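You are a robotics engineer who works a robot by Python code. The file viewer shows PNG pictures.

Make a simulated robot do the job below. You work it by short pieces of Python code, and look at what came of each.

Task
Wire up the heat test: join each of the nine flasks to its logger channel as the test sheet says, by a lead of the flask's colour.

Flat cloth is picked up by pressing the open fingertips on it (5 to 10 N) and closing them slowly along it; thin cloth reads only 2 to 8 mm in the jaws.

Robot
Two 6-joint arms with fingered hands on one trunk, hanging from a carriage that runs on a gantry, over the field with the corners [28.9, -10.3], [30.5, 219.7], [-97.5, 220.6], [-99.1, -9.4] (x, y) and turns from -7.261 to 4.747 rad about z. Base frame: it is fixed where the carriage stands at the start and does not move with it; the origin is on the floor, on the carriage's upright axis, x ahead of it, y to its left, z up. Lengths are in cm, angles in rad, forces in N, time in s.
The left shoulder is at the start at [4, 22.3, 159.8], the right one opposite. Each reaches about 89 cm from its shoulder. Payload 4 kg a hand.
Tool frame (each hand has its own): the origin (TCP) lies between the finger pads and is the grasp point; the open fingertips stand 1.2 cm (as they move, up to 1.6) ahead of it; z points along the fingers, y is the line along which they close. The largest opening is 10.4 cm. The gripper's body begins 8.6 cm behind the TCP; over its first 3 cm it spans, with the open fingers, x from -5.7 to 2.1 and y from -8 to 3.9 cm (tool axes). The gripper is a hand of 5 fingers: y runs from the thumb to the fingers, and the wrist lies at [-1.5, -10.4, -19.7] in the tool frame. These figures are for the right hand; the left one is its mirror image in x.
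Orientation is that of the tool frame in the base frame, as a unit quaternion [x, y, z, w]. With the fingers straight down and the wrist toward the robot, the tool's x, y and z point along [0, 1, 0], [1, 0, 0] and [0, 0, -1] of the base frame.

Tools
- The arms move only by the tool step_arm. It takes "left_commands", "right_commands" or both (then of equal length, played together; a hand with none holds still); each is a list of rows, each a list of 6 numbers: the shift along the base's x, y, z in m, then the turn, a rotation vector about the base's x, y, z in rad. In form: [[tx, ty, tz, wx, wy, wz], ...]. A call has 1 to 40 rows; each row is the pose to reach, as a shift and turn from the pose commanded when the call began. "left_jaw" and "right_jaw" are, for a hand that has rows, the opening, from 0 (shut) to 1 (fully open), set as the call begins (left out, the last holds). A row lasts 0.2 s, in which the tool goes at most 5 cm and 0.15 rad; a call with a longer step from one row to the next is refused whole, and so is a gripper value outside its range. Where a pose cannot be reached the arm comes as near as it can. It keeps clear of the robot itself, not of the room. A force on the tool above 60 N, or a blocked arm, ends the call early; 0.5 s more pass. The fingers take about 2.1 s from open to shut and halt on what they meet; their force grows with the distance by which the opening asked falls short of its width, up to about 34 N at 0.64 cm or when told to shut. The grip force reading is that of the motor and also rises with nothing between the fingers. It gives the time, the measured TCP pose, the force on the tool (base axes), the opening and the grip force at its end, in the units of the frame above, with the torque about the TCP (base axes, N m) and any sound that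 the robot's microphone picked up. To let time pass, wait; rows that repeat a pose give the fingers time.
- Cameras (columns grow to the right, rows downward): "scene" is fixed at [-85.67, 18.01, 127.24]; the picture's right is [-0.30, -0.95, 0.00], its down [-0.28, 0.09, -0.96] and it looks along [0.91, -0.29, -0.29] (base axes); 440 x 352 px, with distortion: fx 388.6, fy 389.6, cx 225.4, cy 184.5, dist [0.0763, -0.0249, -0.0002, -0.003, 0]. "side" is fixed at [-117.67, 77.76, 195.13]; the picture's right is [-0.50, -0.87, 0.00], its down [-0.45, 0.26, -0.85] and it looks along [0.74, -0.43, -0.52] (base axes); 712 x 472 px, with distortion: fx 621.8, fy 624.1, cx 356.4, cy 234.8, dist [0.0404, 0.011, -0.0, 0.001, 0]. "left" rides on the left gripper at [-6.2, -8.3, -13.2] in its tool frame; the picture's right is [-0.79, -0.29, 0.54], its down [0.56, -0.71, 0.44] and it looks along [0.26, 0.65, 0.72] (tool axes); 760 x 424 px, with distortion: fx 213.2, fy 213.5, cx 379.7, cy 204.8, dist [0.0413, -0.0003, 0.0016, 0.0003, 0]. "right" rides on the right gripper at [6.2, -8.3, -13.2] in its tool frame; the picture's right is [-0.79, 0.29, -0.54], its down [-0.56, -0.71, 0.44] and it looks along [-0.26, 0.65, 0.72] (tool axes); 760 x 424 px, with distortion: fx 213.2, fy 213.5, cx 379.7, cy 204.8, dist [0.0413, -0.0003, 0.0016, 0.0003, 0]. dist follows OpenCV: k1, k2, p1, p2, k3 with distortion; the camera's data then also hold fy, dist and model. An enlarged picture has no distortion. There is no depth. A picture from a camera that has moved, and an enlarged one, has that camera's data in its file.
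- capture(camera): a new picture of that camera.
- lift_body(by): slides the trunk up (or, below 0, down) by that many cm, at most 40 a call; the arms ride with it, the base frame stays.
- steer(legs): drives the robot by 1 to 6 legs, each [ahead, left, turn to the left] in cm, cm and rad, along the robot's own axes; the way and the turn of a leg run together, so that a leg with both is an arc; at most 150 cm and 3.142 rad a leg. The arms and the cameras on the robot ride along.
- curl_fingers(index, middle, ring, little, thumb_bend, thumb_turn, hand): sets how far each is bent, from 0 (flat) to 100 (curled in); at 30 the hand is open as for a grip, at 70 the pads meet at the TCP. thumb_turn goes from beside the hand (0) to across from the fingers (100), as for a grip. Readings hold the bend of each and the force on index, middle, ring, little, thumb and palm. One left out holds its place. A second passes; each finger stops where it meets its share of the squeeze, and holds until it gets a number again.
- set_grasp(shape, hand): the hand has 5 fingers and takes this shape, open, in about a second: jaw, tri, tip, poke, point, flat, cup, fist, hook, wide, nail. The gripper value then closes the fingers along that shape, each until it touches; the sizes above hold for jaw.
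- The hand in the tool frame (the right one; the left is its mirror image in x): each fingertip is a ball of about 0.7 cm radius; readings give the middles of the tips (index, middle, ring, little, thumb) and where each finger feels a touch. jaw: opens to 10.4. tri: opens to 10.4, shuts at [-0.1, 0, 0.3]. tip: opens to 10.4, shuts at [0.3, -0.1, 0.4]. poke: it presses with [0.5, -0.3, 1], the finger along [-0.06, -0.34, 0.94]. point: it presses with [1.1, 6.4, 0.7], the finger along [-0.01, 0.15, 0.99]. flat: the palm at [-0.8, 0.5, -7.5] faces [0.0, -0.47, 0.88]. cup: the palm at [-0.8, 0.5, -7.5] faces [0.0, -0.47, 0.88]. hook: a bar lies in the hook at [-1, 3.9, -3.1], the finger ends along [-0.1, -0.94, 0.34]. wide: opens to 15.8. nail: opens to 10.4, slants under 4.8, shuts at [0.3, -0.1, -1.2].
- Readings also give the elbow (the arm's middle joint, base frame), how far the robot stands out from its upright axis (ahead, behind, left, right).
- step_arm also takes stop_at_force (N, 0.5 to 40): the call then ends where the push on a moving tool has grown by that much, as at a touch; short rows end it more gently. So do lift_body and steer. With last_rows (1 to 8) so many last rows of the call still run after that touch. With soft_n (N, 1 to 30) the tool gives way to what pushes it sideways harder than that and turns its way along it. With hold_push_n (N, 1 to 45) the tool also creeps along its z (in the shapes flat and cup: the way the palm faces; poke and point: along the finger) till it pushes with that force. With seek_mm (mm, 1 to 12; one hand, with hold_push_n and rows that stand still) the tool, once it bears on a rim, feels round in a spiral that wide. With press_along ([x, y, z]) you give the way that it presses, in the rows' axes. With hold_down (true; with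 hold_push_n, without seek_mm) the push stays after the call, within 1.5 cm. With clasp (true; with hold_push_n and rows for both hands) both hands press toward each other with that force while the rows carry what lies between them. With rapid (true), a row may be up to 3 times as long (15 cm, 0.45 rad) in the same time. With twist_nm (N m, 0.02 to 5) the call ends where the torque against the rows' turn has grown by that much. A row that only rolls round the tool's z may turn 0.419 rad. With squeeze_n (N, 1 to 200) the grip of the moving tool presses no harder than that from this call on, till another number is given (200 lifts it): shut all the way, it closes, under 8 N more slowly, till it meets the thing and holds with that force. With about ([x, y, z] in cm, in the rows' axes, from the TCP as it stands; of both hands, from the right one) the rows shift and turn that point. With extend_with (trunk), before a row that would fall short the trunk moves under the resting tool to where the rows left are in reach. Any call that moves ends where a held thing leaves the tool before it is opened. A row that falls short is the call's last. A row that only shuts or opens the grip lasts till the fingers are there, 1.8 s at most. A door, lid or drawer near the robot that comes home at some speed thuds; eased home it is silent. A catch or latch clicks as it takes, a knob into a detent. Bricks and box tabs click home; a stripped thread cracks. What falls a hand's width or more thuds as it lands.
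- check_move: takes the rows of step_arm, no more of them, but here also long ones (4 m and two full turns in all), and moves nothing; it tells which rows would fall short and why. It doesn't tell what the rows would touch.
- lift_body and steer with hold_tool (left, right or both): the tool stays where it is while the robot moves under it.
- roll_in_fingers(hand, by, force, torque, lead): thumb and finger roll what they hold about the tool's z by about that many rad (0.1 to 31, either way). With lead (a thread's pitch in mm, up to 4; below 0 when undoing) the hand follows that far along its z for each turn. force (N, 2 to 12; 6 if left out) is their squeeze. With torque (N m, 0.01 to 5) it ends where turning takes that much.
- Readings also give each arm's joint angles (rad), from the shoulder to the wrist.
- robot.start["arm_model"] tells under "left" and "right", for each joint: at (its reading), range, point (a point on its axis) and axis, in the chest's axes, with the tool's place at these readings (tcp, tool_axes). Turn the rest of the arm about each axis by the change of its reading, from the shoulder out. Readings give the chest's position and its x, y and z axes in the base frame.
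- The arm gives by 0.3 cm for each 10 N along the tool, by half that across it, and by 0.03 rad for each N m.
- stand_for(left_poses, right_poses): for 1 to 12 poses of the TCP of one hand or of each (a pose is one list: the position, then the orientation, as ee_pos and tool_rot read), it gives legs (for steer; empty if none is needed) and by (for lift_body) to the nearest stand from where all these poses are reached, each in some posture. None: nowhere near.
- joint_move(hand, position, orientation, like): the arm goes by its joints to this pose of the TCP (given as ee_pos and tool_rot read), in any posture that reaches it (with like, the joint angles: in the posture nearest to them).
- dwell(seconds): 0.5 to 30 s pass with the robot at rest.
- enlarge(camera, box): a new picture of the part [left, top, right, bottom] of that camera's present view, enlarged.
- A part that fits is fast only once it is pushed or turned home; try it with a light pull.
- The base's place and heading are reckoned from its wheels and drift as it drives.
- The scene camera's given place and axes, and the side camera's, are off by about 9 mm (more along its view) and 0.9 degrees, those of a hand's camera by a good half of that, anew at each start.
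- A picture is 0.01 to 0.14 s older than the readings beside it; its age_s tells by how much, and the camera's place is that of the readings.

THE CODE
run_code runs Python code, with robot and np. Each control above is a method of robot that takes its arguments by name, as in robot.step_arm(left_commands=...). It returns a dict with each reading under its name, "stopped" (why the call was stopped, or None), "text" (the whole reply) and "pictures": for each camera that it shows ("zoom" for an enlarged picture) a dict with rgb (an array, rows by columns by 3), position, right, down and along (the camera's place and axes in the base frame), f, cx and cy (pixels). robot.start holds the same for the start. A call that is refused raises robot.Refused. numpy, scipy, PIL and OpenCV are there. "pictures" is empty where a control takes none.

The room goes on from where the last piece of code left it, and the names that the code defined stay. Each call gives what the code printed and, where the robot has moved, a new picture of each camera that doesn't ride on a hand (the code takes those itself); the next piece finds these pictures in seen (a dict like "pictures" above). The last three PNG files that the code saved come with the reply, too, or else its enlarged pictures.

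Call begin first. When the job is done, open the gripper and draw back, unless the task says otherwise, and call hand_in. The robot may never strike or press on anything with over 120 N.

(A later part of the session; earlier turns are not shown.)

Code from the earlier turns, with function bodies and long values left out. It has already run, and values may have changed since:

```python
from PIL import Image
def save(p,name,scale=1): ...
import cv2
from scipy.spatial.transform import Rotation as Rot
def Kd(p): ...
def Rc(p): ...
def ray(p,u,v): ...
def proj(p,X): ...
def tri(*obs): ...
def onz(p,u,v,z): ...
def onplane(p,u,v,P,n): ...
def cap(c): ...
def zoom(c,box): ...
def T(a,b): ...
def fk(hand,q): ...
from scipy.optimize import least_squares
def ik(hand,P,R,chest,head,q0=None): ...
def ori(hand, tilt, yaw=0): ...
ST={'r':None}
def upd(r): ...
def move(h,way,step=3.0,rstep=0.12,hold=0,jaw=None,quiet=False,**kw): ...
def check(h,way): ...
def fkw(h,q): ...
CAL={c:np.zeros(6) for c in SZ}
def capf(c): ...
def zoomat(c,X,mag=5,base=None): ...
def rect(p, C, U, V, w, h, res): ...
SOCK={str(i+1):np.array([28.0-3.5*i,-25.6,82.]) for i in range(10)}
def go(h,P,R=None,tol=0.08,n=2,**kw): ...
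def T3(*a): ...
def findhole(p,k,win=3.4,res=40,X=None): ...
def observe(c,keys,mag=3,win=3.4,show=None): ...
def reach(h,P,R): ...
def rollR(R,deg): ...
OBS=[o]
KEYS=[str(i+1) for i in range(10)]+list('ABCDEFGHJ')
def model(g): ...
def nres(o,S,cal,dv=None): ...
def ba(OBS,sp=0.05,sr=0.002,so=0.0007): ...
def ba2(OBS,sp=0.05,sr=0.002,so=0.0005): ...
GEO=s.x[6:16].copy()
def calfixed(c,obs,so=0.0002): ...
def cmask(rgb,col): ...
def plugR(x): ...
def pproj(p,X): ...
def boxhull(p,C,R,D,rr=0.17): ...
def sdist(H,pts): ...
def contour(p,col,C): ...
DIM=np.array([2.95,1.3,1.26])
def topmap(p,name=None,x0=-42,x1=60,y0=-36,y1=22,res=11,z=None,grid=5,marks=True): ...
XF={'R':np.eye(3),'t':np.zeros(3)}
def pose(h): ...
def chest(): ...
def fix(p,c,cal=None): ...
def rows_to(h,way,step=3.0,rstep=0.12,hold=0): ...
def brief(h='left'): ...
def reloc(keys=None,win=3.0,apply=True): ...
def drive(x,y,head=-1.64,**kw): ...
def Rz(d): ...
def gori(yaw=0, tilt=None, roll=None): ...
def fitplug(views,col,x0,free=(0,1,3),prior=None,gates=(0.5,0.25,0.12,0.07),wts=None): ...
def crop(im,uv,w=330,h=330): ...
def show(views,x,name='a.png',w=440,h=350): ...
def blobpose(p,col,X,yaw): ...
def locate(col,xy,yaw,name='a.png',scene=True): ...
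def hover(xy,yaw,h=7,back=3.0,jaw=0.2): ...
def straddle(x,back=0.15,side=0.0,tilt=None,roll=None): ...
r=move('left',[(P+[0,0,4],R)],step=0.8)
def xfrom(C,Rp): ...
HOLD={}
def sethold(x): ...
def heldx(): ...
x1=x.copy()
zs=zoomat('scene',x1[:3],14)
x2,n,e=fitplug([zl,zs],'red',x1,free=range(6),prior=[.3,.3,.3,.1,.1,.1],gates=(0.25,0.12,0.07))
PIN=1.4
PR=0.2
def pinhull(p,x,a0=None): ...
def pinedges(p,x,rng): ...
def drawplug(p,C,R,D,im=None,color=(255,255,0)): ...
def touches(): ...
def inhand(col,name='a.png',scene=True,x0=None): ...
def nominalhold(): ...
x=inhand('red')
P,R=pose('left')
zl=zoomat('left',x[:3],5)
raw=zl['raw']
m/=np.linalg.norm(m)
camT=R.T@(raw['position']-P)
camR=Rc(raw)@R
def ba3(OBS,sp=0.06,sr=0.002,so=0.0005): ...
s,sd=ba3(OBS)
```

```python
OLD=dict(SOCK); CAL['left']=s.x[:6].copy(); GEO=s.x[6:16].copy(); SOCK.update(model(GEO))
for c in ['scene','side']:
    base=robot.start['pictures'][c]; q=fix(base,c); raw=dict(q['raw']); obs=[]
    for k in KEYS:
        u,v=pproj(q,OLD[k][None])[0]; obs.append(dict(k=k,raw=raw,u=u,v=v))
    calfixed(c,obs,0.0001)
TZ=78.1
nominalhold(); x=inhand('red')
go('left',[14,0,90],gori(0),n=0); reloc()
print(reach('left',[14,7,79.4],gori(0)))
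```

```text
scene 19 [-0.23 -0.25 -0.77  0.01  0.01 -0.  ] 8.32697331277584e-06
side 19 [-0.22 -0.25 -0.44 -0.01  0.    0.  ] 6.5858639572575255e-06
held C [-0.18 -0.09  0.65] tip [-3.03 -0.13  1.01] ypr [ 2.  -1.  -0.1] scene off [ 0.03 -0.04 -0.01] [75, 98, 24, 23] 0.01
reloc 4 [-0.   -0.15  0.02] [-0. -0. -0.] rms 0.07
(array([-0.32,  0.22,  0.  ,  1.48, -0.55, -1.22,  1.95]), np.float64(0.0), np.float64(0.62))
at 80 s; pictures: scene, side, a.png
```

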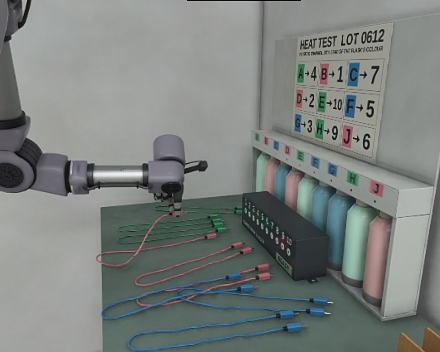

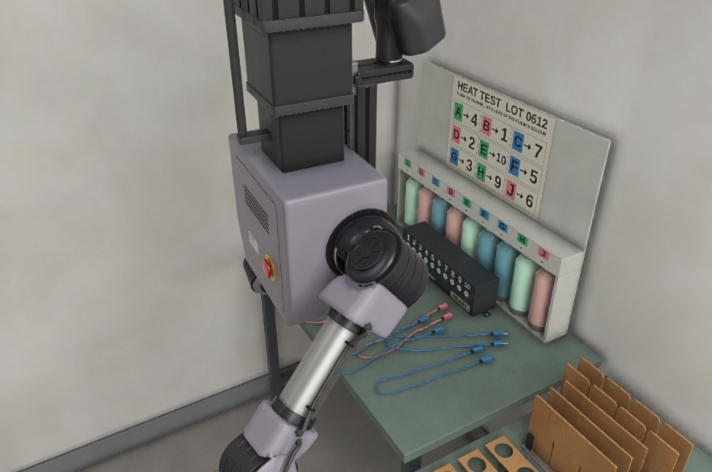

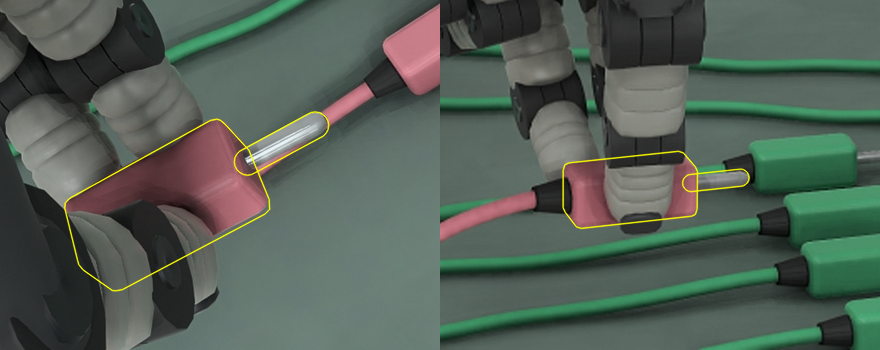

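```python
def putdown(xy,yaw=0,jaw=0.2,h=6):
    R=gori(yaw); go('left',[xy[0],xy[1],TZ+4],R,n=0)
    move('left',[([xy[0],xy[1],TZ+2.0],R)],step=0.5,quiet=True)
    r=robot.step_arm(left_commands=rows_to('left',[([xy[0],xy[1],TZ+0.9],R)],0.15),stop_at_force=2.0); upd(r); P,R=pose('left'); print('down at',P,r['left_force'])
    move('left',[(P+[0,0,0.08],R)],hold=5,jaw=jaw,quiet=True)
    move('left',[(P+[0,0,h],R)],step=1.0)
def scenemap(name='b.png',**kw):
    b=capf('scene'); zs=[fix(zoom('scene',bx),'scene') for bx in ([90,185,270,329],[95,240,235,352],[215,240,355,352],[100,190,210,278],[190,185,300,273])]
    topmap([b]+zs,name,**kw)
putdown((13.5,3))
hover((19.3,-11.5),6)
x=locate('red',(19.3,-11.5),6); save(cap('left'),'b.png')
```

```text
down at [13.49  2.89 79.28] [0.0, 0.3, 1.7]
t 88.6 P [13.57  2.91 85.35] F [-0.1, 0.6, 0.5] w 2.22 ff [0.1, 0.0] 0.0 stop None
q [0.168, 0.291, 0.0, 1.14, -0.449, -1.339, 1.829]
 2-view [ 19.25 -11.61  78.65] [ 6.31  0.32 -0.43] [159, 237] 0.011
plug [ 19.22 -11.67  78.73] 6.5 [168] 0.012
at 91 s; pictures: scene, side, a.png, b.png
```

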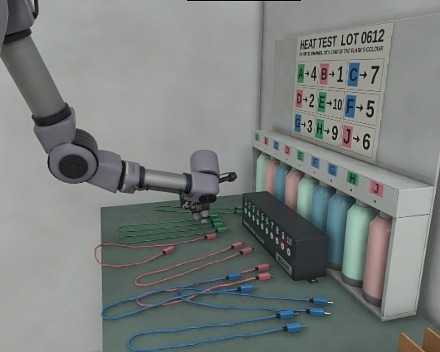

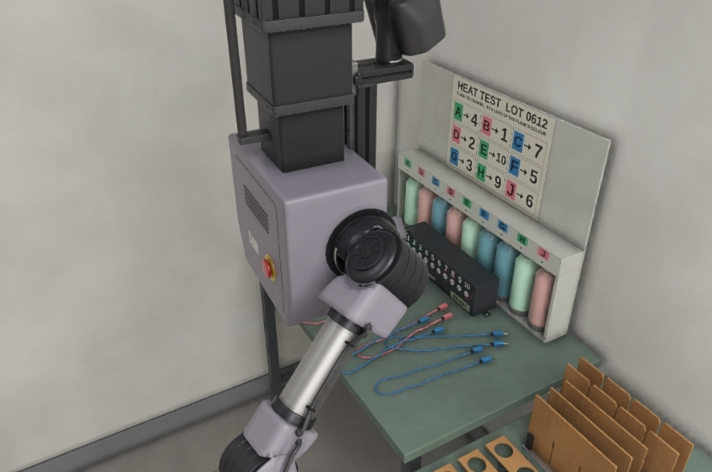

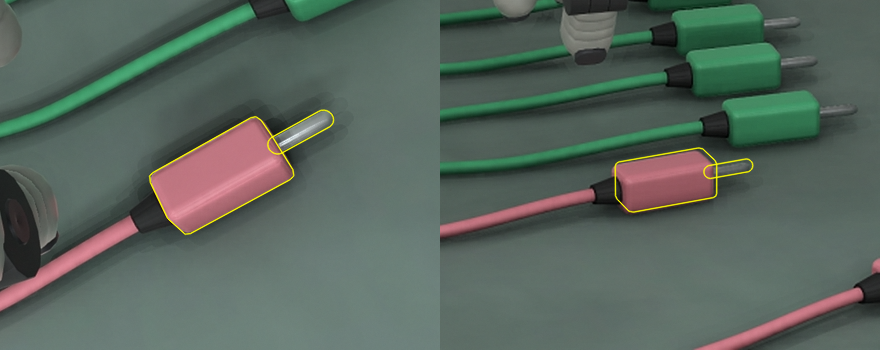

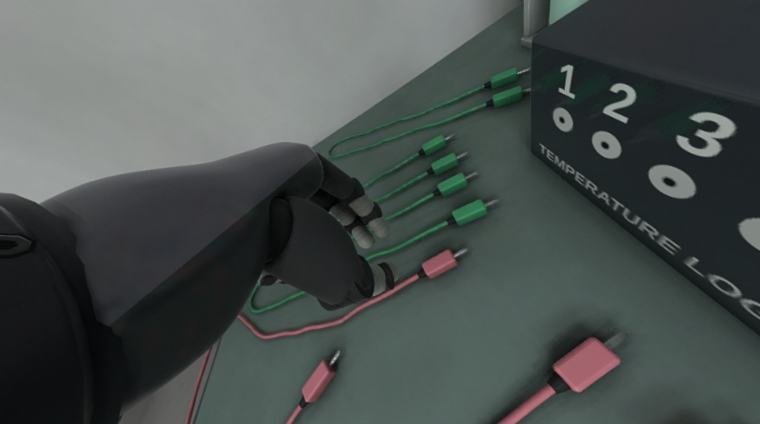

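```python
ROLL=-3
def grab(x,col,sq=22,lift=4,**kw):
    yaw=np.degrees(x[3]); R=gori(yaw,kw.get('tilt'),kw.get('roll')); P=x[:3]+Rz(yaw)@np.array([0.03+kw.get('side',0),kw.get('back',0.15),0])
    go('left',[P[0],P[1],TZ+4.2],R,n=1); go('left',[P[0],P[1],TZ+2.9],R,tol=0.06,n=2)
    r=upd(robot.step_arm(left_commands=rows_to('left',[([P[0],P[1],TZ+0.8],R)],0.15),stop_at_force=2.0))
    Pn,Rn=pose('left'); print('touch at',Pn,'aim',P[:2],r['left_force'],r.get('left_touch'))
    if Pn[2]>TZ+kw.get('zmax',1.6): print('STOPPED HIGH'); return False
    r=move('left',[(Pn+[0,0,0.03],Rn)],hold=6,jaw=0,squeeze_n=sq,quiet=True)
    xx=x.copy(); sethold(xx); HOLD['C'][1]=-0.05
    r=move('left',[(Pn+[0,0,lift],Rn)],step=0.8); print(r.get('left_touch'))
    return 0.6<r['left_width']<1.2 and len(touches())==3
NY=lambda: np.array([-np.sin(GEO[6]),np.cos(GEO[6]),0])   # panel normal, toward the robot
BIAS=np.zeros(3)
def inspose(k,gap,roll=0,dx=0,dz=0):
    # TCP pose that puts the pin tip `gap` cm before socket k
    Rp=plugR([0,0,0,GEO[6],0,np.radians(roll)]); tip=SOCK[k]+BIAS+NY()*gap+[dx,0,dz]
    R=Rp@HOLD['R'].T; return tip-Rp[:,0]*(DIM[0]/2+PIN)-R@HOLD['C'],R
def tipnow():
    x=heldx(); return x[:3]+plugR(x)[:,0]*(DIM[0]/2+PIN)
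go('left',[19.3,-8,94],gori(6),n=0); upd(robot.lift_body(by=-7))
for k in ['1','2','5','7']: print(k,reach('left',SOCK[k]+[0,1.6,0.6],gori(0)))
hover((19.3,-11.5),6); x=locate('red',(19.3,-11.5),6,scene=False)
ok=grab(x,'red'); print(ok)
if ok:
    go('left',*inspose('2',6),n=1); reloc([str(i) for i in range(1,6)]); x=inhand('red')
```

```text
1 (array([ 0.69,  0.33,  0.  ,  0.54, -0.48, -1.11,  1.67]), np.float64(0.0), np.float64(0.51))
2 (array([ 0.63,  0.28,  0.  ,  0.67, -0.5 , -1.2 ,  1.67]), np.float64(0.0), np.float64(0.63))
5 (array([ 0.56,  0.11,  0.  ,  0.85, -0.62, -1.36,  1.73]), np.float64(0.0), np.float64(0.51))
7 (array([ 0.55, -0.01,  0.  ,  0.88, -0.72, -1.42,  1.78]), np.float64(0.0), np.float64(0.39))
q [0.124, 0.358, 0.0, 1.424, -0.346, -1.552, 1.73]
plug [ 19.1  -11.57  78.73] 6.5 [165] 0.009
touch at [ 18.93 -11.53  79.16] aim [ 19.11 -11.42] [0.0, -0.3, 1.1] [None, None, None, None, [0.48, -1.98, 1.13]]
t 105.2 P [ 18.93 -11.41  83.23] F [0.4, 0.0, 0.3] w 0.81 ff [11.5, 9.9] 21.4 stop None
[[-0.7, 0.67, 0.29], [0.97, 0.6, 0.29], None, None, [-0.02, -0.66, 0.3]]
True
reloc 5 [0.19 0.08 0.04] [ 0. -0. -0.] rms 0.11
held C [0.02 0.   0.55] tip [-2.84  0.14  0.88] ypr [ 2.  -0.5 -0.2] scene off [ 0.05 -0.07  0.08] [84, 86, 29, 16] 0.014
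at 107 s; pictures: scene, side, a.png
```

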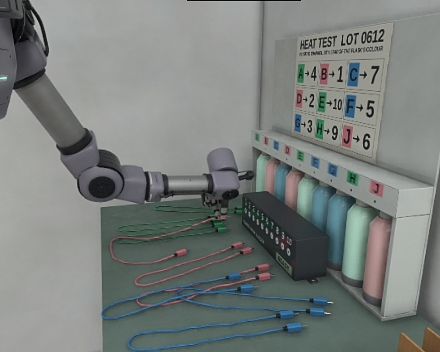

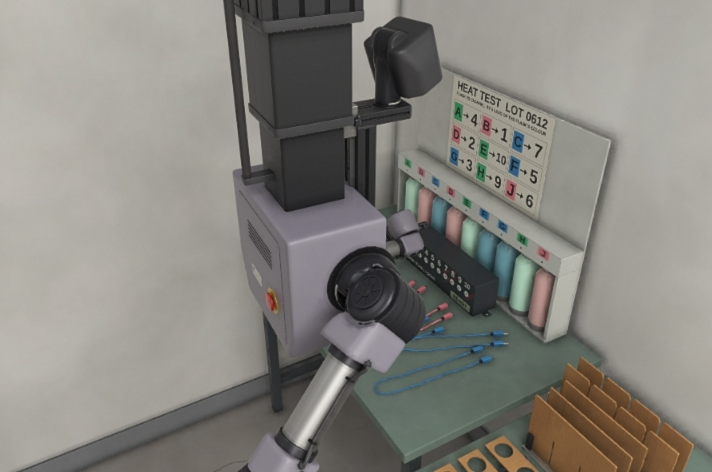

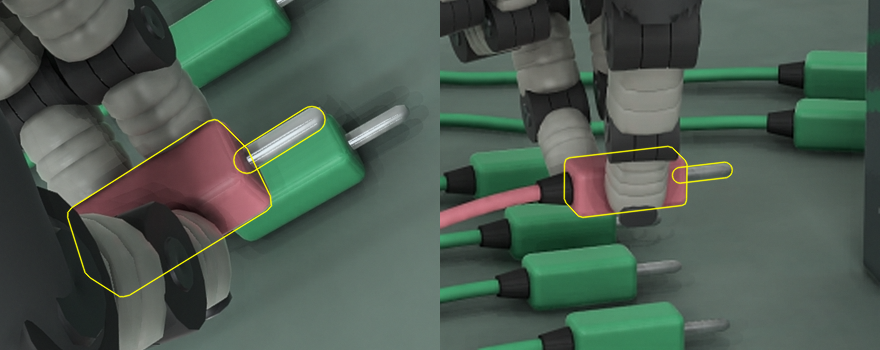

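```python
def viewsock(k,name='b.png',mag=14):
    z=zoomat('scene',SOCK[k]+NY()*1.2,mag); im=z['rgb'].copy(); x=heldx()
    im=cv2.resize(im,None,fx=2,fy=2,interpolation=cv2.INTER_CUBIC); z2=dict(z); z2['f']*=2; z2['cx']=z['cx']*2+.5; z2['cy']=z['cy']*2+.5; z2['rgb']=im
    im=drawplug(z2,x[:3],plugR(x),DIM)
    uv=pproj(z2,np.array([SOCK[k],SOCK[k]+NY()*0.4])); cv2.circle(im,tuple(np.round(uv[0]).astype(int)),2,(255,0,0),1)
    Image.fromarray(im).save(name)
go('left',*inspose('2',2.0),n=1); go('left',*inspose('2',0.4),n=2,step=0.5); brief(); print(tipnow()-SOCK['2'],np.degrees(heldx()[3:]))
viewsock('2'); save(zoomat('left',tipnow(),3),'a.png')
```

```text
t 110.9 P [ 20.12 -20.86  84.64] F [0.0, -0.1, -0.5] w 0.81 ff [11.4, 9.9] 21.3 stop None
[ 0.3   0.34 -0.13] [-0.65  0.06 -0.09]
at 111 s; pictures: scene, side, b.png, a.png
```

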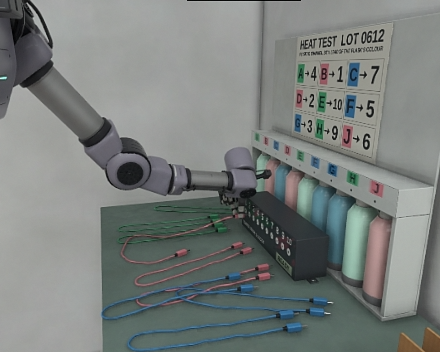

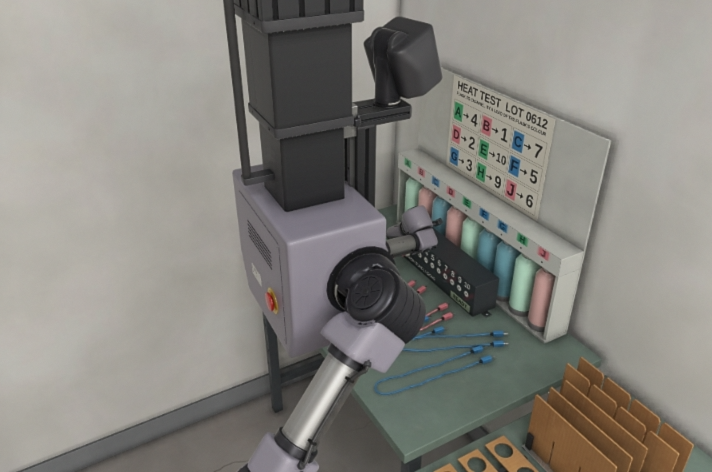

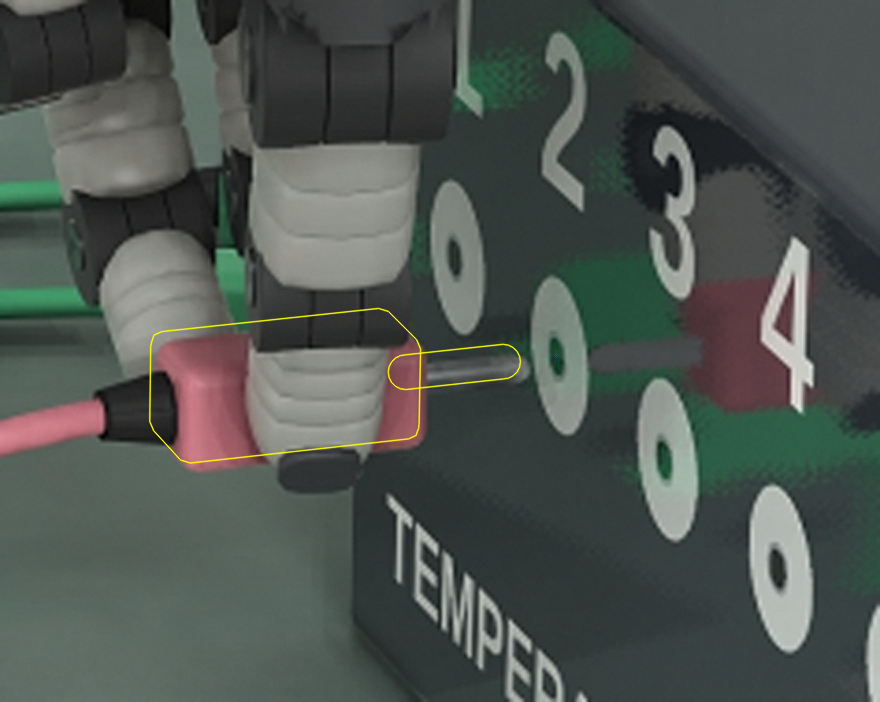

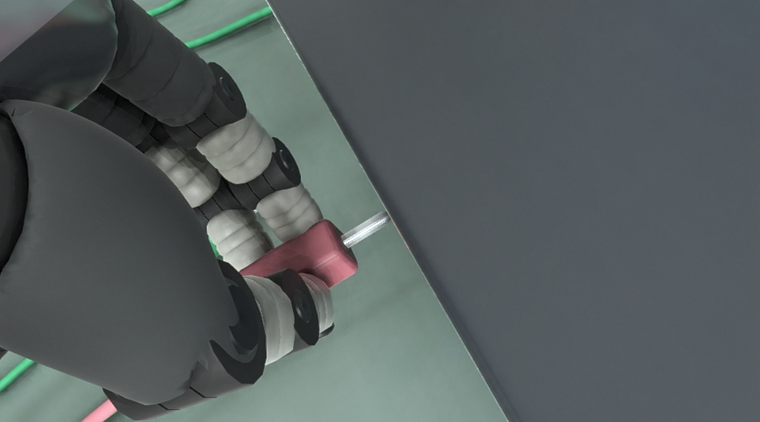

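```python
def scenefit(col,x0=None,mag=14):
    x=heldx() if x0 is None else x0; p=zoomat('scene',x[:3]+plugR(x)[:,0]*1.0,mag); pts,sc=contour(p,col,x[:3]); Rp=plugR(x)
    d=x[:3]-p['position']; d/=np.linalg.norm(d); e1=np.cross(d,[0,0,1]);e1/=np.linalg.norm(e1);e2=np.cross(e1,d); y=np.zeros(2)
    mk=lambda y:np.r_[x[:3]+y[0]*e1+y[1]*e2,x[3:]]
    for thr in (0.3,0.2,0.1,0.06):
        s_=pts[np.abs(sdist(boxhull(p,mk(y)[:3],Rp,DIM),pts))<thr*sc]; s_=s_[::max(1,len(s_)//100)]; pe=pinedges(p,mk(y),min(thr,0.15))
        f=lambda y:np.concatenate([(sdist(boxhull(p,mk(y)[:3],Rp,DIM),s_)+0.5)/sc,sdist(pinhull(p,mk(y))[0],pe)/sc,y*0.01])
        y=least_squares(f,y,loss='cauchy',f_scale=max(0.025,thr/4)).x
    return mk(y),y,(e1,e2,d),p
def raw_step(d,hold=2,**kw):
    row=[float(v) for v in XF['R'].T@np.array(d)/100]+[0,0,0]
    return upd(robot.step_arm(left_commands=[row]*(1+hold),**kw))
np.set_printoptions(precision=3)
xs0=heldx()
for d in [[0,0,0],[0,0,0],[0,0,0],[0,0.5,0],[0,0,0],[0.3,0,0],[-0.3,0,0],[0,0,0.3],[0,0,-0.3],[0,-0.5,0]]:
    r=raw_step(d); xf,y,E,_=scenefit('red'); 
    print(d,'read',pose('left')[0],'fk',fkw('left',r['left_joint angles'])[0],'chest',r['chest position'],'scene',np.array([np.dot(xf[:3]-xs0[:3],e) for e in E[:2]]))
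print(E)
np.set_printoptions(precision=2)
```

```text
[0, 0, 0] read [ 20.111 -20.887  84.65 ] fk [ 19.93  -20.769  84.681] chest [-31.65, 38.04, 134.88] scene [ 0.128 -0.1  ]
[0, 0, 0] read [ 20.101 -20.887  84.65 ] fk [ 19.93  -20.769  84.681] chest [-31.65, 38.04, 134.88] scene [ 0.139 -0.103]
[0, 0, 0] read [ 20.101 -20.887  84.64 ] fk [ 19.93  -20.769  84.681] chest [-31.65, 38.04, 134.88] scene [ 0.136 -0.103]
[0, 0.5, 0] read [ 19.891 -20.497  84.63 ] fk [ 19.941 -20.308  84.62 ] chest [-31.65, 38.03, 134.88] scene [-0.253 -0.152]
[0, 0, 0] read [ 19.901 -20.477  84.63 ] fk [ 19.941 -20.293  84.614] chest [-31.65, 38.04, 134.88] scene [-0.262 -0.175]
[0.3, 0, 0] read [ 20.041 -20.557  84.61 ] fk [ 20.059 -20.432  84.635] chest [-31.66, 38.04, 134.88] scene [-0.261 -0.102]
[-0.3, 0, 0] read [ 19.821 -20.587  84.71 ] fk [ 19.893 -20.395  84.782] chest [-31.65, 38.04, 134.88] scene [-0.171 -0.119]
[0, 0, 0.3] read [ 19.811 -20.467  84.99 ] fk [ 19.775 -20.4    84.991] chest [-31.65, 38.04, 134.88] scene [-0.146  0.114]
[0, 0, -0.3] read [ 19.851 -20.527  84.81 ] fk [ 19.934 -20.422  84.764] chest [-31.65, 38.04, 134.88] scene [-0.159 -0.048]
[0, -0.5, 0] read [ 19.721 -20.956  84.47 ] fk [ 19.727 -20.875  84.658] chest [-31.65, 38.05, 134.88] scene [ 0.298 -0.125]
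(array([-0.349, -0.937,  0.   ]), array([ 0.338, -0.126,  0.933]), array([ 0.874, -0.325, -0.361]))
at 118 s; pictures: scene, side, 281_zoom.png, 284_zoom.png, 287_zoom.png
```

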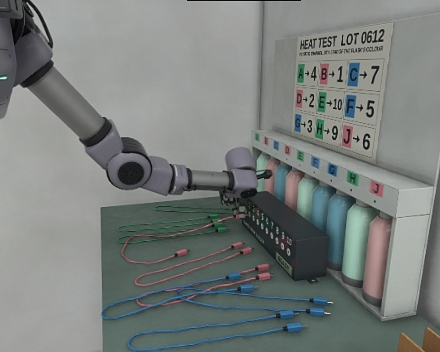

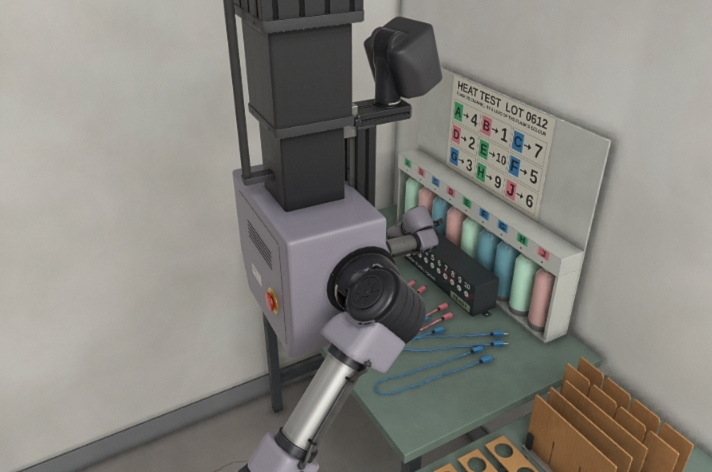

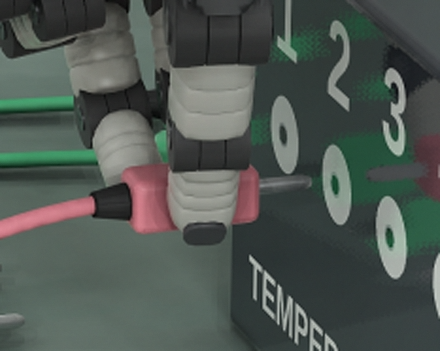

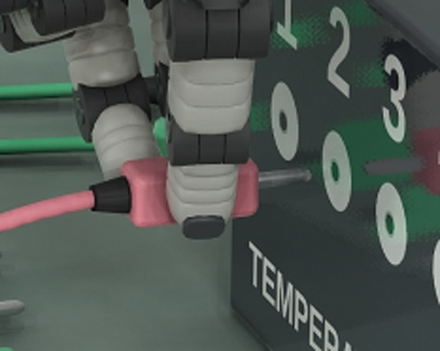

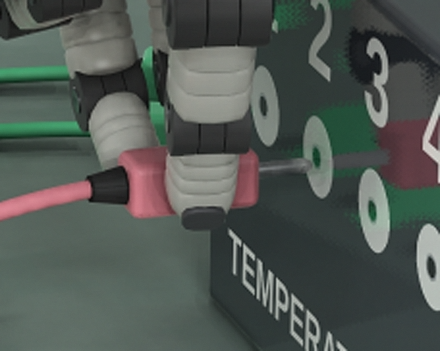

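```python
def tipest(col,k):
    xf,y,E,p=scenefit(col); return xf[:3]+plugR(xf)[:,0]*(DIM[0]/2+PIN)-SOCK[k],y
def centre(col,k,gap=0.35,n=3):
    for i in range(n):
        t,y=tipest(col,k); print(' tip-socket',t,'scene-read',y)
        if abs(t[0]-BIAS[0])<0.07 and abs(t[2]-BIAS[2])<0.07: break
        if i<n-1: raw_step(np.clip([-(t[0]-BIAS[0])*0.9,(gap-t[1])*0.5,-(t[2]-BIAS[2])*0.9],-.5,.5))
    return t
def push(d,f,step=0.1):
    n=int(np.ceil(abs(d)/step)); v=XF['R'].T@(-NY())/100
    r=upd(robot.step_arm(left_commands=[[float(a) for a in v*d*(i+1)/n]+[0,0,0] for i in range(n)]+[[float(a) for a in v*d]+[0,0,0]],stop_at_force=f)); return r
t=centre('red','2')
r=push(1.9,4); brief(); print(tipnow()-SOCK['2'],tipest('red','2')); viewsock('2')
```

```text
tip-socket [-0.06  0.16 -0.14] scene-read [0.06 0.16]
 tip-socket [0.05 0.25 0.09] scene-read [ 0.01 -0.01]
 tip-socket [0.07 0.26 0.07] scene-read [ 0.   -0.02]
t 122.3 P [ 19.88 -21.65  84.65] F [0.3, 2.3, 1.5] w 0.79 ff [11.4, 9.3] 20.6 stop stopped in row 12 (left hand): the force on the tool changed by as much as was asked; the commanded pose now lies on the row's line, as far along as the tool got
[ 0.07 -0.45 -0.12] (array([ 0.06, -0.48, -0.14]), array([ 0.03, -0.02]))
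at 122 s; pictures: scene, side, b.png
```

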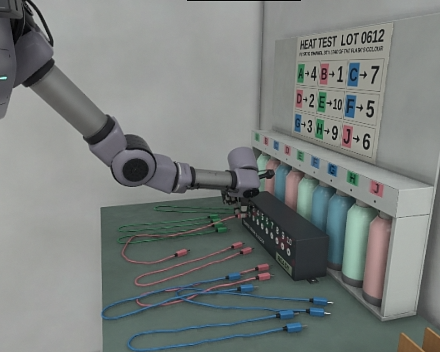

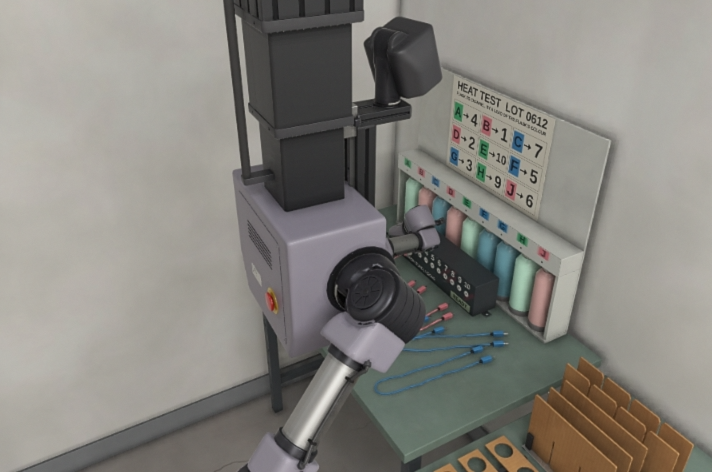

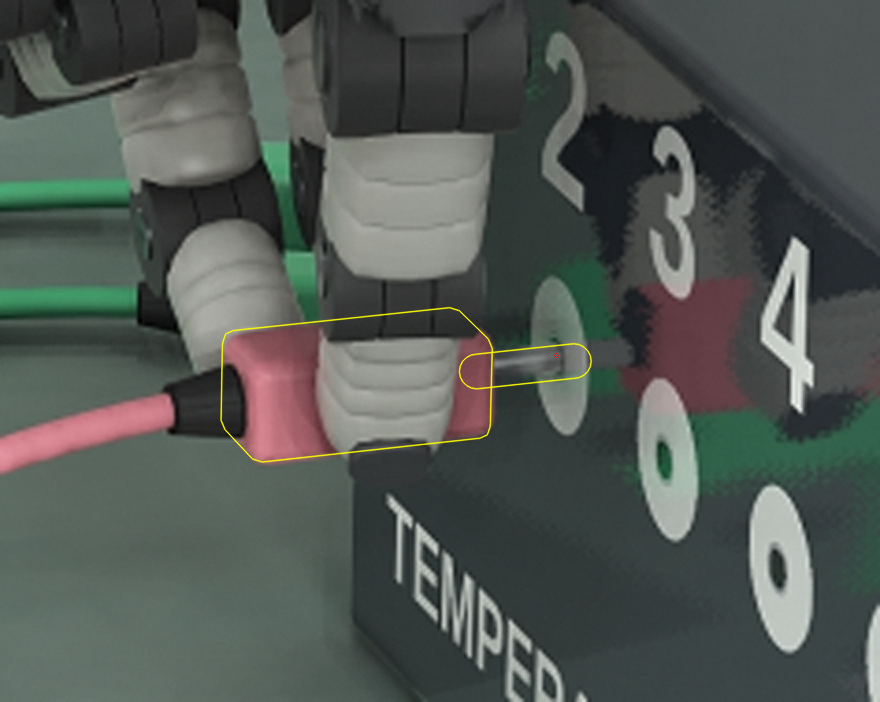

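```python
raw_step([0,0,0.08]); brief()
r=push(1.5,14); print(r['text'].split('\n')[-2:]); brief(); print(tipnow()-SOCK['2'],r.get('left_touch'),[k for k in r if 'sound' in k or 'heard' in k]); viewsock('2')
```

```text
t 123.0 P [ 19.75 -21.55  84.73] F [1.2, 2.2, 0.4] w 0.78 ff [11.8, 9.2] 20.1 stop None
['chest axes: [[-0.0636, -0.998, -0.0013], [0.998, -0.0636, -0.0001], [0.0, -0.0013, 1.0]]', "stopped in row 16 (left hand): the force on the tool changed by as much as was asked; the commanded pose now lies on the row's line, as far along as the tool got"]
t 126.8 P [ 19.89 -22.33  84.66] F [-0.5, 10.0, 1.6] w 0.7 ff [11.3, 9.0] 21.9 stop stopped in row 16 (left hand): the force on the tool changed by as much as was asked; the commanded pose now lies on the row's line, as far along as the tool got
[ 0.1  -1.12 -0.17] [[-0.62, 0.58, 0.31], [0.95, 0.62, 0.27], None, None, [0.09, -0.73, 0.4]] []
at 127 s; pictures: scene, side, b.png
```

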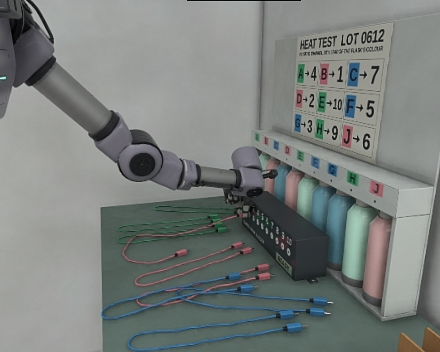

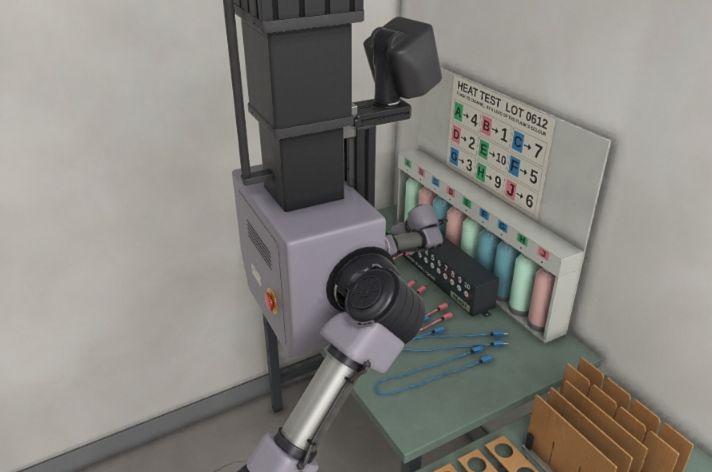

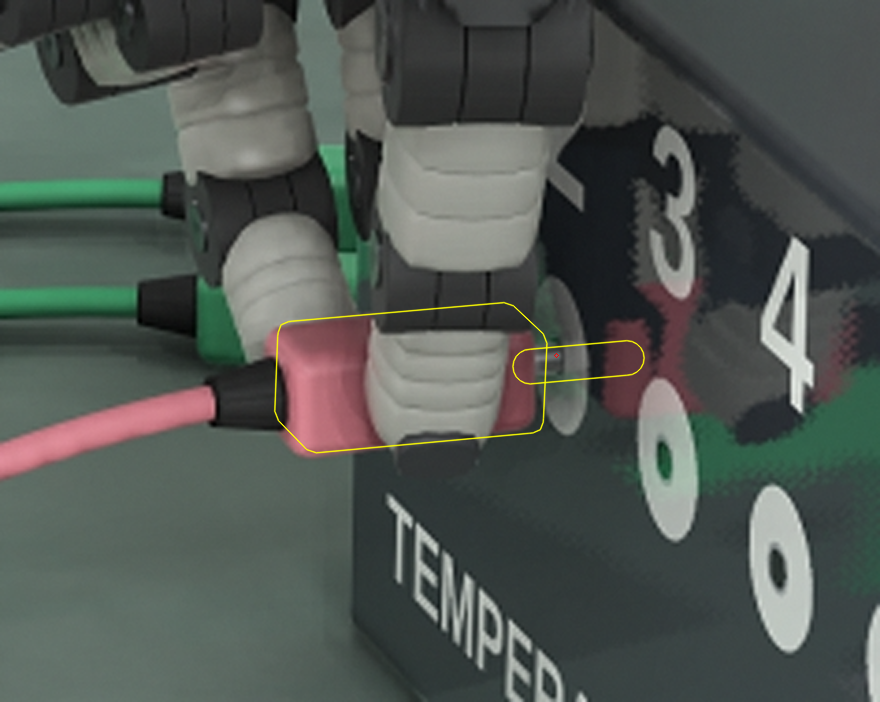

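```python
for i in range(5):
    r=raw_step(-NY()*0.15,hold=2); t,y=tipest('red','2'); print(t,y,r['left_force'],r['left_width'],r['left_finger forces'],[l for l in r['text'].split('\n') if 'sound' in l or 'click' in l or 'hear' in l])
    if r['left_force'][1]>20: break
print(r.get('left_touch')); viewsock('2')
```

```text
[ 0.12 -1.   -0.2 ] [-0.12 -0.04] [-1.2, 9.0, 3.5] 0.7 [11.4, 9.0, 0.0, 0.1, 22.0, 0.1] []
[ 0.13 -1.01 -0.22] [-0.13 -0.05] [-1.4, 11.7, 3.1] 0.7 [11.2, 9.0, 0.0, 0.1, 22.2, 0.0] []
[ 0.11 -1.01 -0.24] [-0.04 -0.13] [-1.4, 14.2, 4.9] 0.7 [11.5, 9.0, 0.0, 0.0, 22.9, 0.0] []
[ 0.16 -1.05 -0.25] [-0.26 -0.05] [-0.5, 15.3, 4.8] 0.7 [11.3, 10.2, 0.0, 0.0, 23.3, 0.0] []
[ 0.19 -1.06 -0.25] [-0.3  -0.05] [-2.8, 16.3, 6.0] 0.68 [11.6, 10.1, 0.1, 0.0, 23.2, 0.0] []
[[-0.54, 0.61, 0.26], [0.99, 0.64, 0.36], None, None, [0.38, -0.71, 0.3]]
at 130 s; pictures: scene, side, b.png
```

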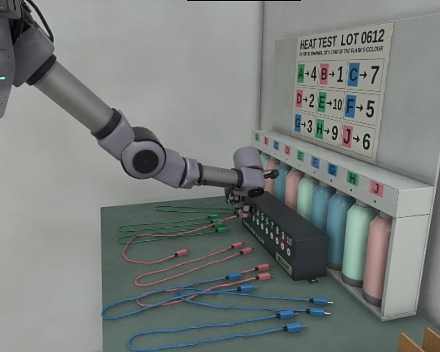

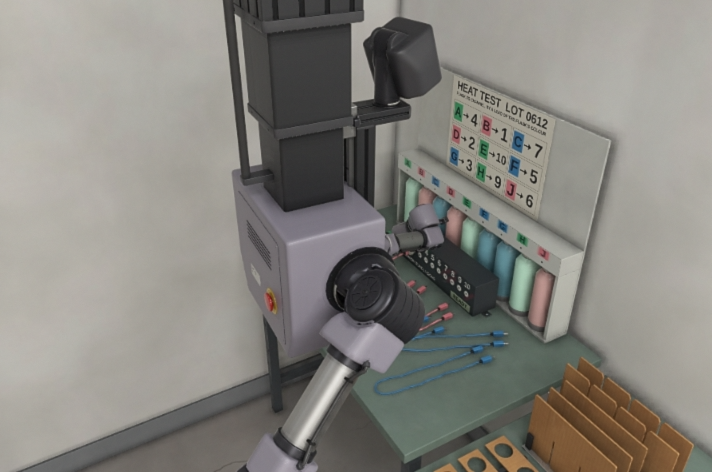

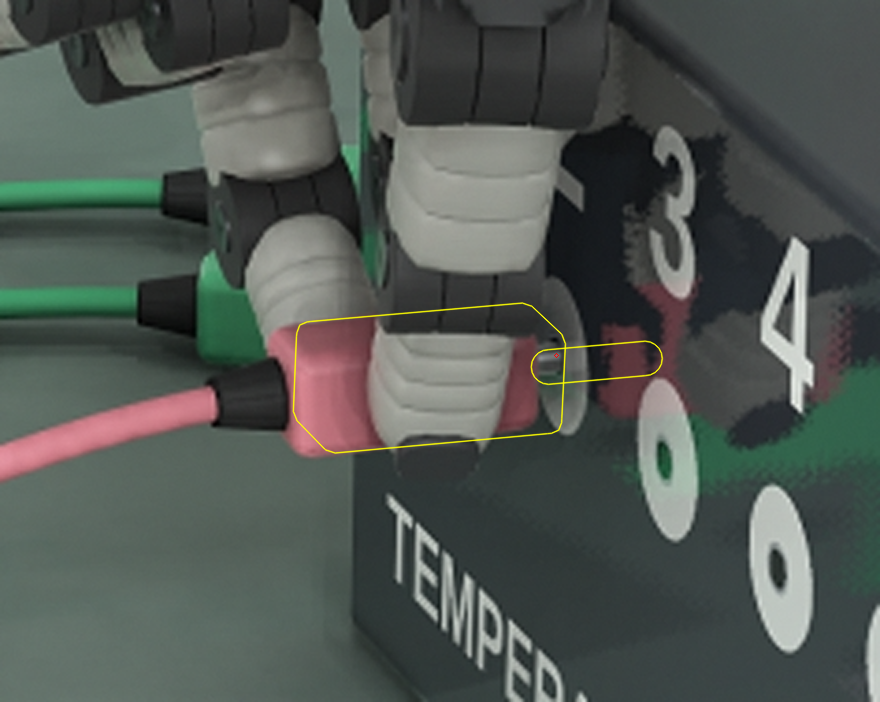

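```python
def st(k,col):
    r=ST['r']; t,y=tipest(col,k); print('tip',t,'F',r['left_force'],'T',r['left_ft_torque'],'ypr',np.degrees(heldx()[3:]).round(1),r['left_width'],[l for l in r['text'].split('\n') if 'sound' in l or 'click' in l or 'hear' in l])
st('2','red')
for d in [[0,0.4,0.05],[0,0.35,0.05],[-0.05,0,0.1]]:
    raw_step(d,hold=3); st('2','red')
x=inhand('red'); viewsock('2')
```

```text
tip [ 0.19 -1.06 -0.25] F [-2.8, 16.3, 6.0] T [0.02, 0.07, 0.1] ypr [-0.1 -1.3 -0. ] 0.68 []
tip [ 0.1  -1.06 -0.2 ] F [0.1, 8.8, 1.4] T [0.01, 0.01, 0.02] ypr [-0.3 -1.2  0.1] 0.71 []
tip [ 0.11 -1.11 -0.07] F [0.8, 2.0, -1.3] T [0.06, -0.01, 0.0] ypr [-0.4 -1.1 -0.1] 0.65 []
tip [ 0.08 -1.11 -0.08] F [-0.1, 3.4, -1.6] T [0.04, -0.01, 0.0] ypr [-0.4 -1.1 -0.1] 0.64 []
held C [ 0.01 -0.11  0.46] tip [-2.86 -0.02  0.58] ypr [-1.6  3.1  0.3] scene off [-0.04 -0.   -0.07] [105, 116, 0, 7] 0.011
at 133 s; pictures: scene, side, a.png, b.png
```

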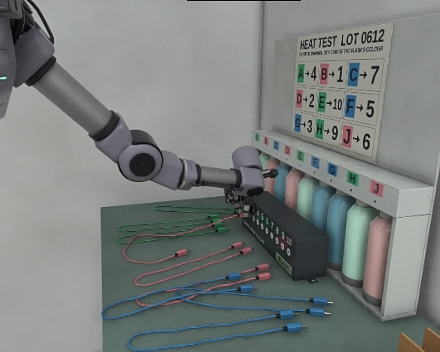

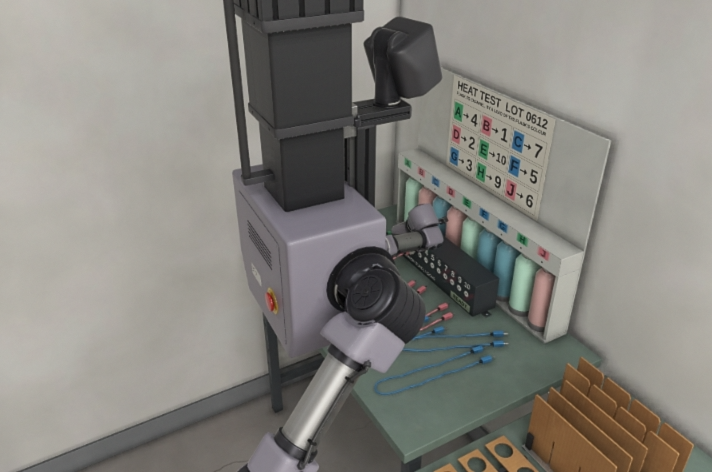

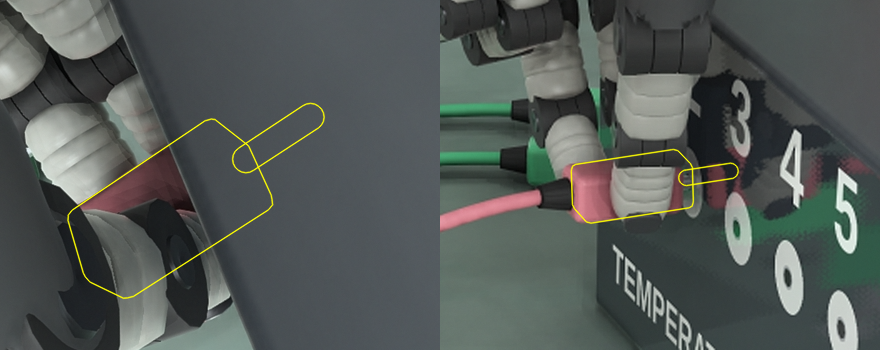

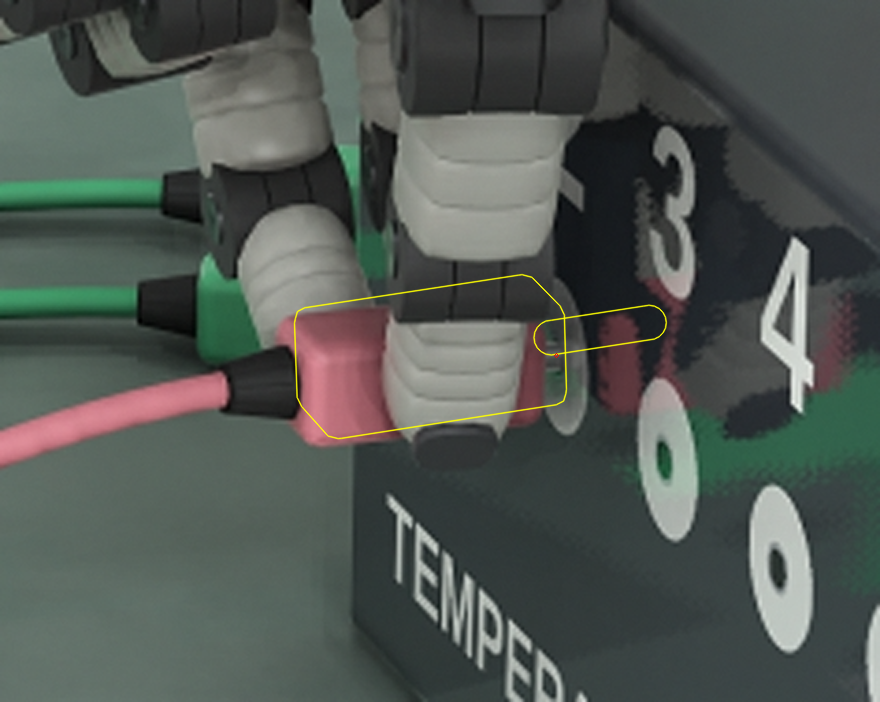

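```python
HOLD['C']=np.array([0.1,-0.05,0.52]); a=np.array([-2.84,0.14,0.88])-np.array([0.02,0,0.55]); a/=np.linalg.norm(a); s_=np.array([0,1,0])-a*a[1]; s_/=np.linalg.norm(s_); HOLD['R']=np.array([a,s_,np.cross(a,s_)]).T
def press(f,n=10,**kw):
    return upd(robot.step_arm(left_commands=[[0,0,0,0,0,0]]*n,hold_push_n=f,press_along=[float(v) for v in XF['R'].T@(-NY())],**kw))
try:
    r=press(14,soft_n=1.5)
except robot.Refused as e:
    print(e); r=press(14,seek_mm=2)
print(r['text']); st('2','red'); viewsock('2')
```

```text
time_s: 135.3
left_ee_pos: [19.79, -22.87, 84.69]
left_tool_rot: [0.72, 0.691, -0.018, 0.053]
left_force: [1.7, 13.5, -0.2]
left_mean force: [0.44, 10.63, 0.48]
left_ft_torque: [-0.05, -0.05, 0.09]
left_width: 0.68
left_finger_force: 22.4
left_shape: tri
left_bend: [68.0, 68.0, 100.0, 100.0, 66.0, 100.0]
left_finger forces: [15.0, 11.6, 0.1, 0.0, 22.2, 0.0]
left_fingertips: [[-0.57, 0.97, 0.35], [1.0, 1.0, 0.41], [2.65, -0.35, -6.57], [4.29, -0.68, -7.11], [0.34, -1.27, 0.25]]
left_touch: [[-0.56, 0.62, 0.28], [0.97, 0.62, 0.26], -, -, [0.39, -0.71, 0.26]]
left_joint angles: [0.635, 0.278, 0.0, 0.665, -0.499, -1.173, 1.641]
left_elbow: [-1.66, 9.68, 110.02]
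right_ee_pos: [-69.71, 60.93, 60.88]
right_tool_rot: [0.907, -0.131, -0.043, -0.398]
right_force: [-0.3, 0.4, -0.6]
right_mean force: [-0.17, -0.11, 0.0]
right_ft_torque: [-0.01, 0.04, 0.0]
right_width: 10.4
right_finger_force: 0.0
right_shape: jaw
right_bend: [30.0, 30.0, 30.0, 30.0, 30.0, 98.0]
right_finger forces: [0.1, 0.0, 0.0, 0.0, 0.0, 0.1]
right_fingertips: [[1.16, 5.79, 0.26], [-1.08, 5.89, 0.36], [-3.15, 5.92, 0.05], [-5.52, 5.56, -1.87], [-0.07, -5.94, 0.21]]
right_joint angles: [-0.897, 0.199, 0.0, 1.199, -0.005, -0.499, 0.309]
right_elbow: [-59.44, 60.35, 111.34]
left joints allow a turn about the tool's z of: [2.094, -0.175]
trunk travel left (down, up): [-52.2, 27.8]
robot x, y, heading: [-31.78, 38.07, -1.635]
stands out: [64.0, 27.8, 60.1, 46.8]
chest position: [-31.69, 38.14, 134.77]
chest axes: [[-0.0632, -0.998, -0.002], [0.998, -0.0632, 0.0], [-0.0001, -0.002, 1.0]]
tip [ 0.2  -1.21 -0.11] F [1.7, 13.5, -0.2] T [-0.05, -0.05, 0.09] ypr [ 0.6 -0.7  3. ] 0.68 []
at 135 s; pictures: scene, side, b.png
```

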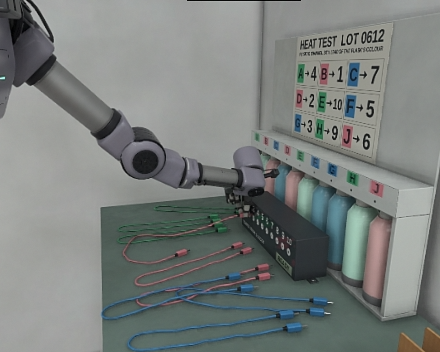

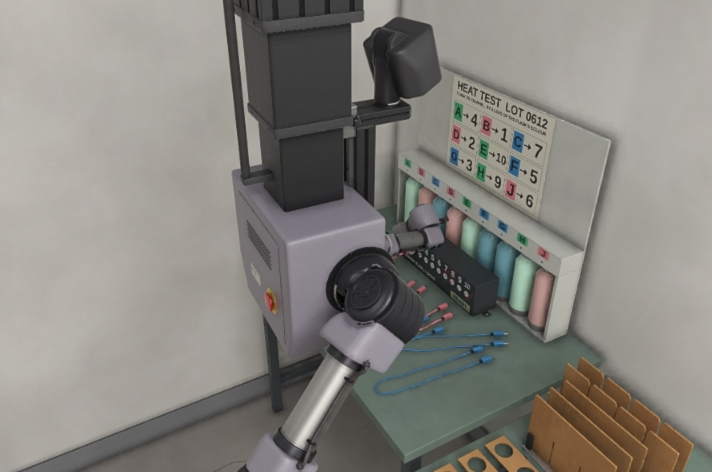

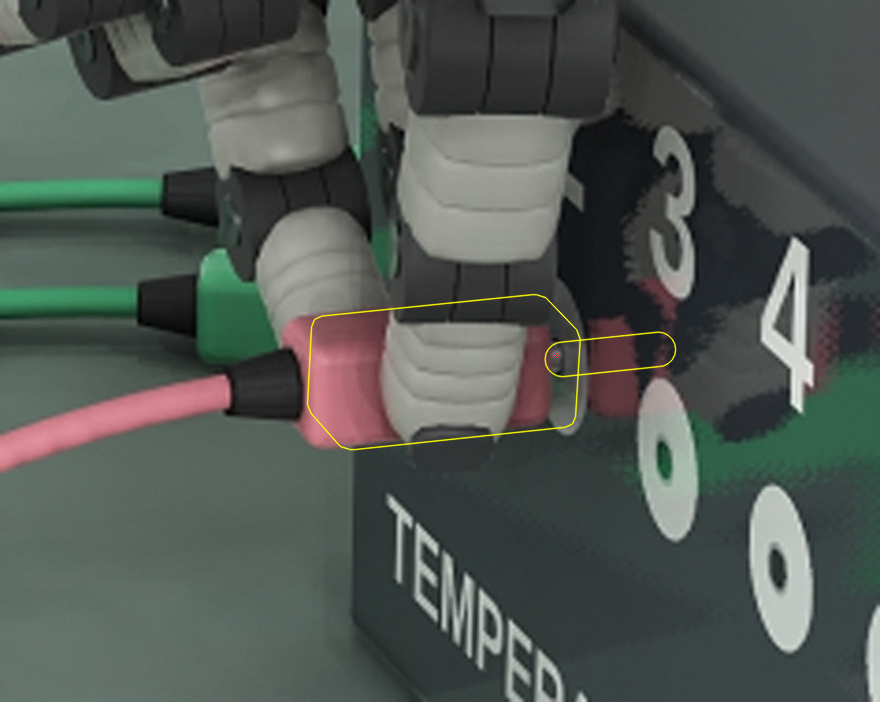

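```python
raw_step(NY()*0.7,hold=3); brief()
P,R=pose('left'); raw_step([0,0,0],hold=5,left_jaw=0.2); brief()
raw_step([0,0.5,2.5],hold=1); go('left',P+[0,9,5],gori(0,25),n=0)
def seated(k,col,name='a.png',hand=True,roll=0):
    x0=np.r_[SOCK[k]+NY()*(DIM[0]/2+0.15),GEO[6],0,np.radians(roll)]
    vs=[zoomat('scene',x0[:3],14)]; zl=zoomat('left',x0[:3],5) if hand else None
    x,n,e=fitplug(vs,col,x0,free=range(6),prior=[0.02,1,0.1,0.02,0.05,0.05],gates=(0.3,0.15,0.08))
    front=x[:3]+plugR(x)[:,0]*DIM[0]/2-SOCK[k]
    print(k,'front face',front,'gap',round(float(front@NY()),2),np.degrees(x[3:]).round(1),n,e)
    ims=[crop(v['rgb'],pproj(v,(SOCK[k]+NY()*1.2)[None])[0],440,350) for v in vs+([zl] if zl else [])]
    if name: Image.fromarray(np.hstack(ims)).resize((int(440*len(ims)*1.4),490),Image.LANCZOS).save(name)
    return x
x=seated('2','red'); save(cap('left'),'b.png',1.3)
```

```text
t 136.2 P [ 19.82 -22.48  85.  ] F [1.2, -1.0, -4.7] w 0.7 ff [11.2, 11.1] 20.3 stop None
t 140.2 P [ 19.68 -22.56  84.81] F [0.4, 2.0, 1.3] w 2.19 ff [1.3, 0.0] 0.1 stop None
2 front face [ 0.03  0.2  -0.  ] gap 0.2 [ 0.4 -0.9  2.4] [162] 0.007
at 142 s; pictures: scene, side, a.png, b.png
```

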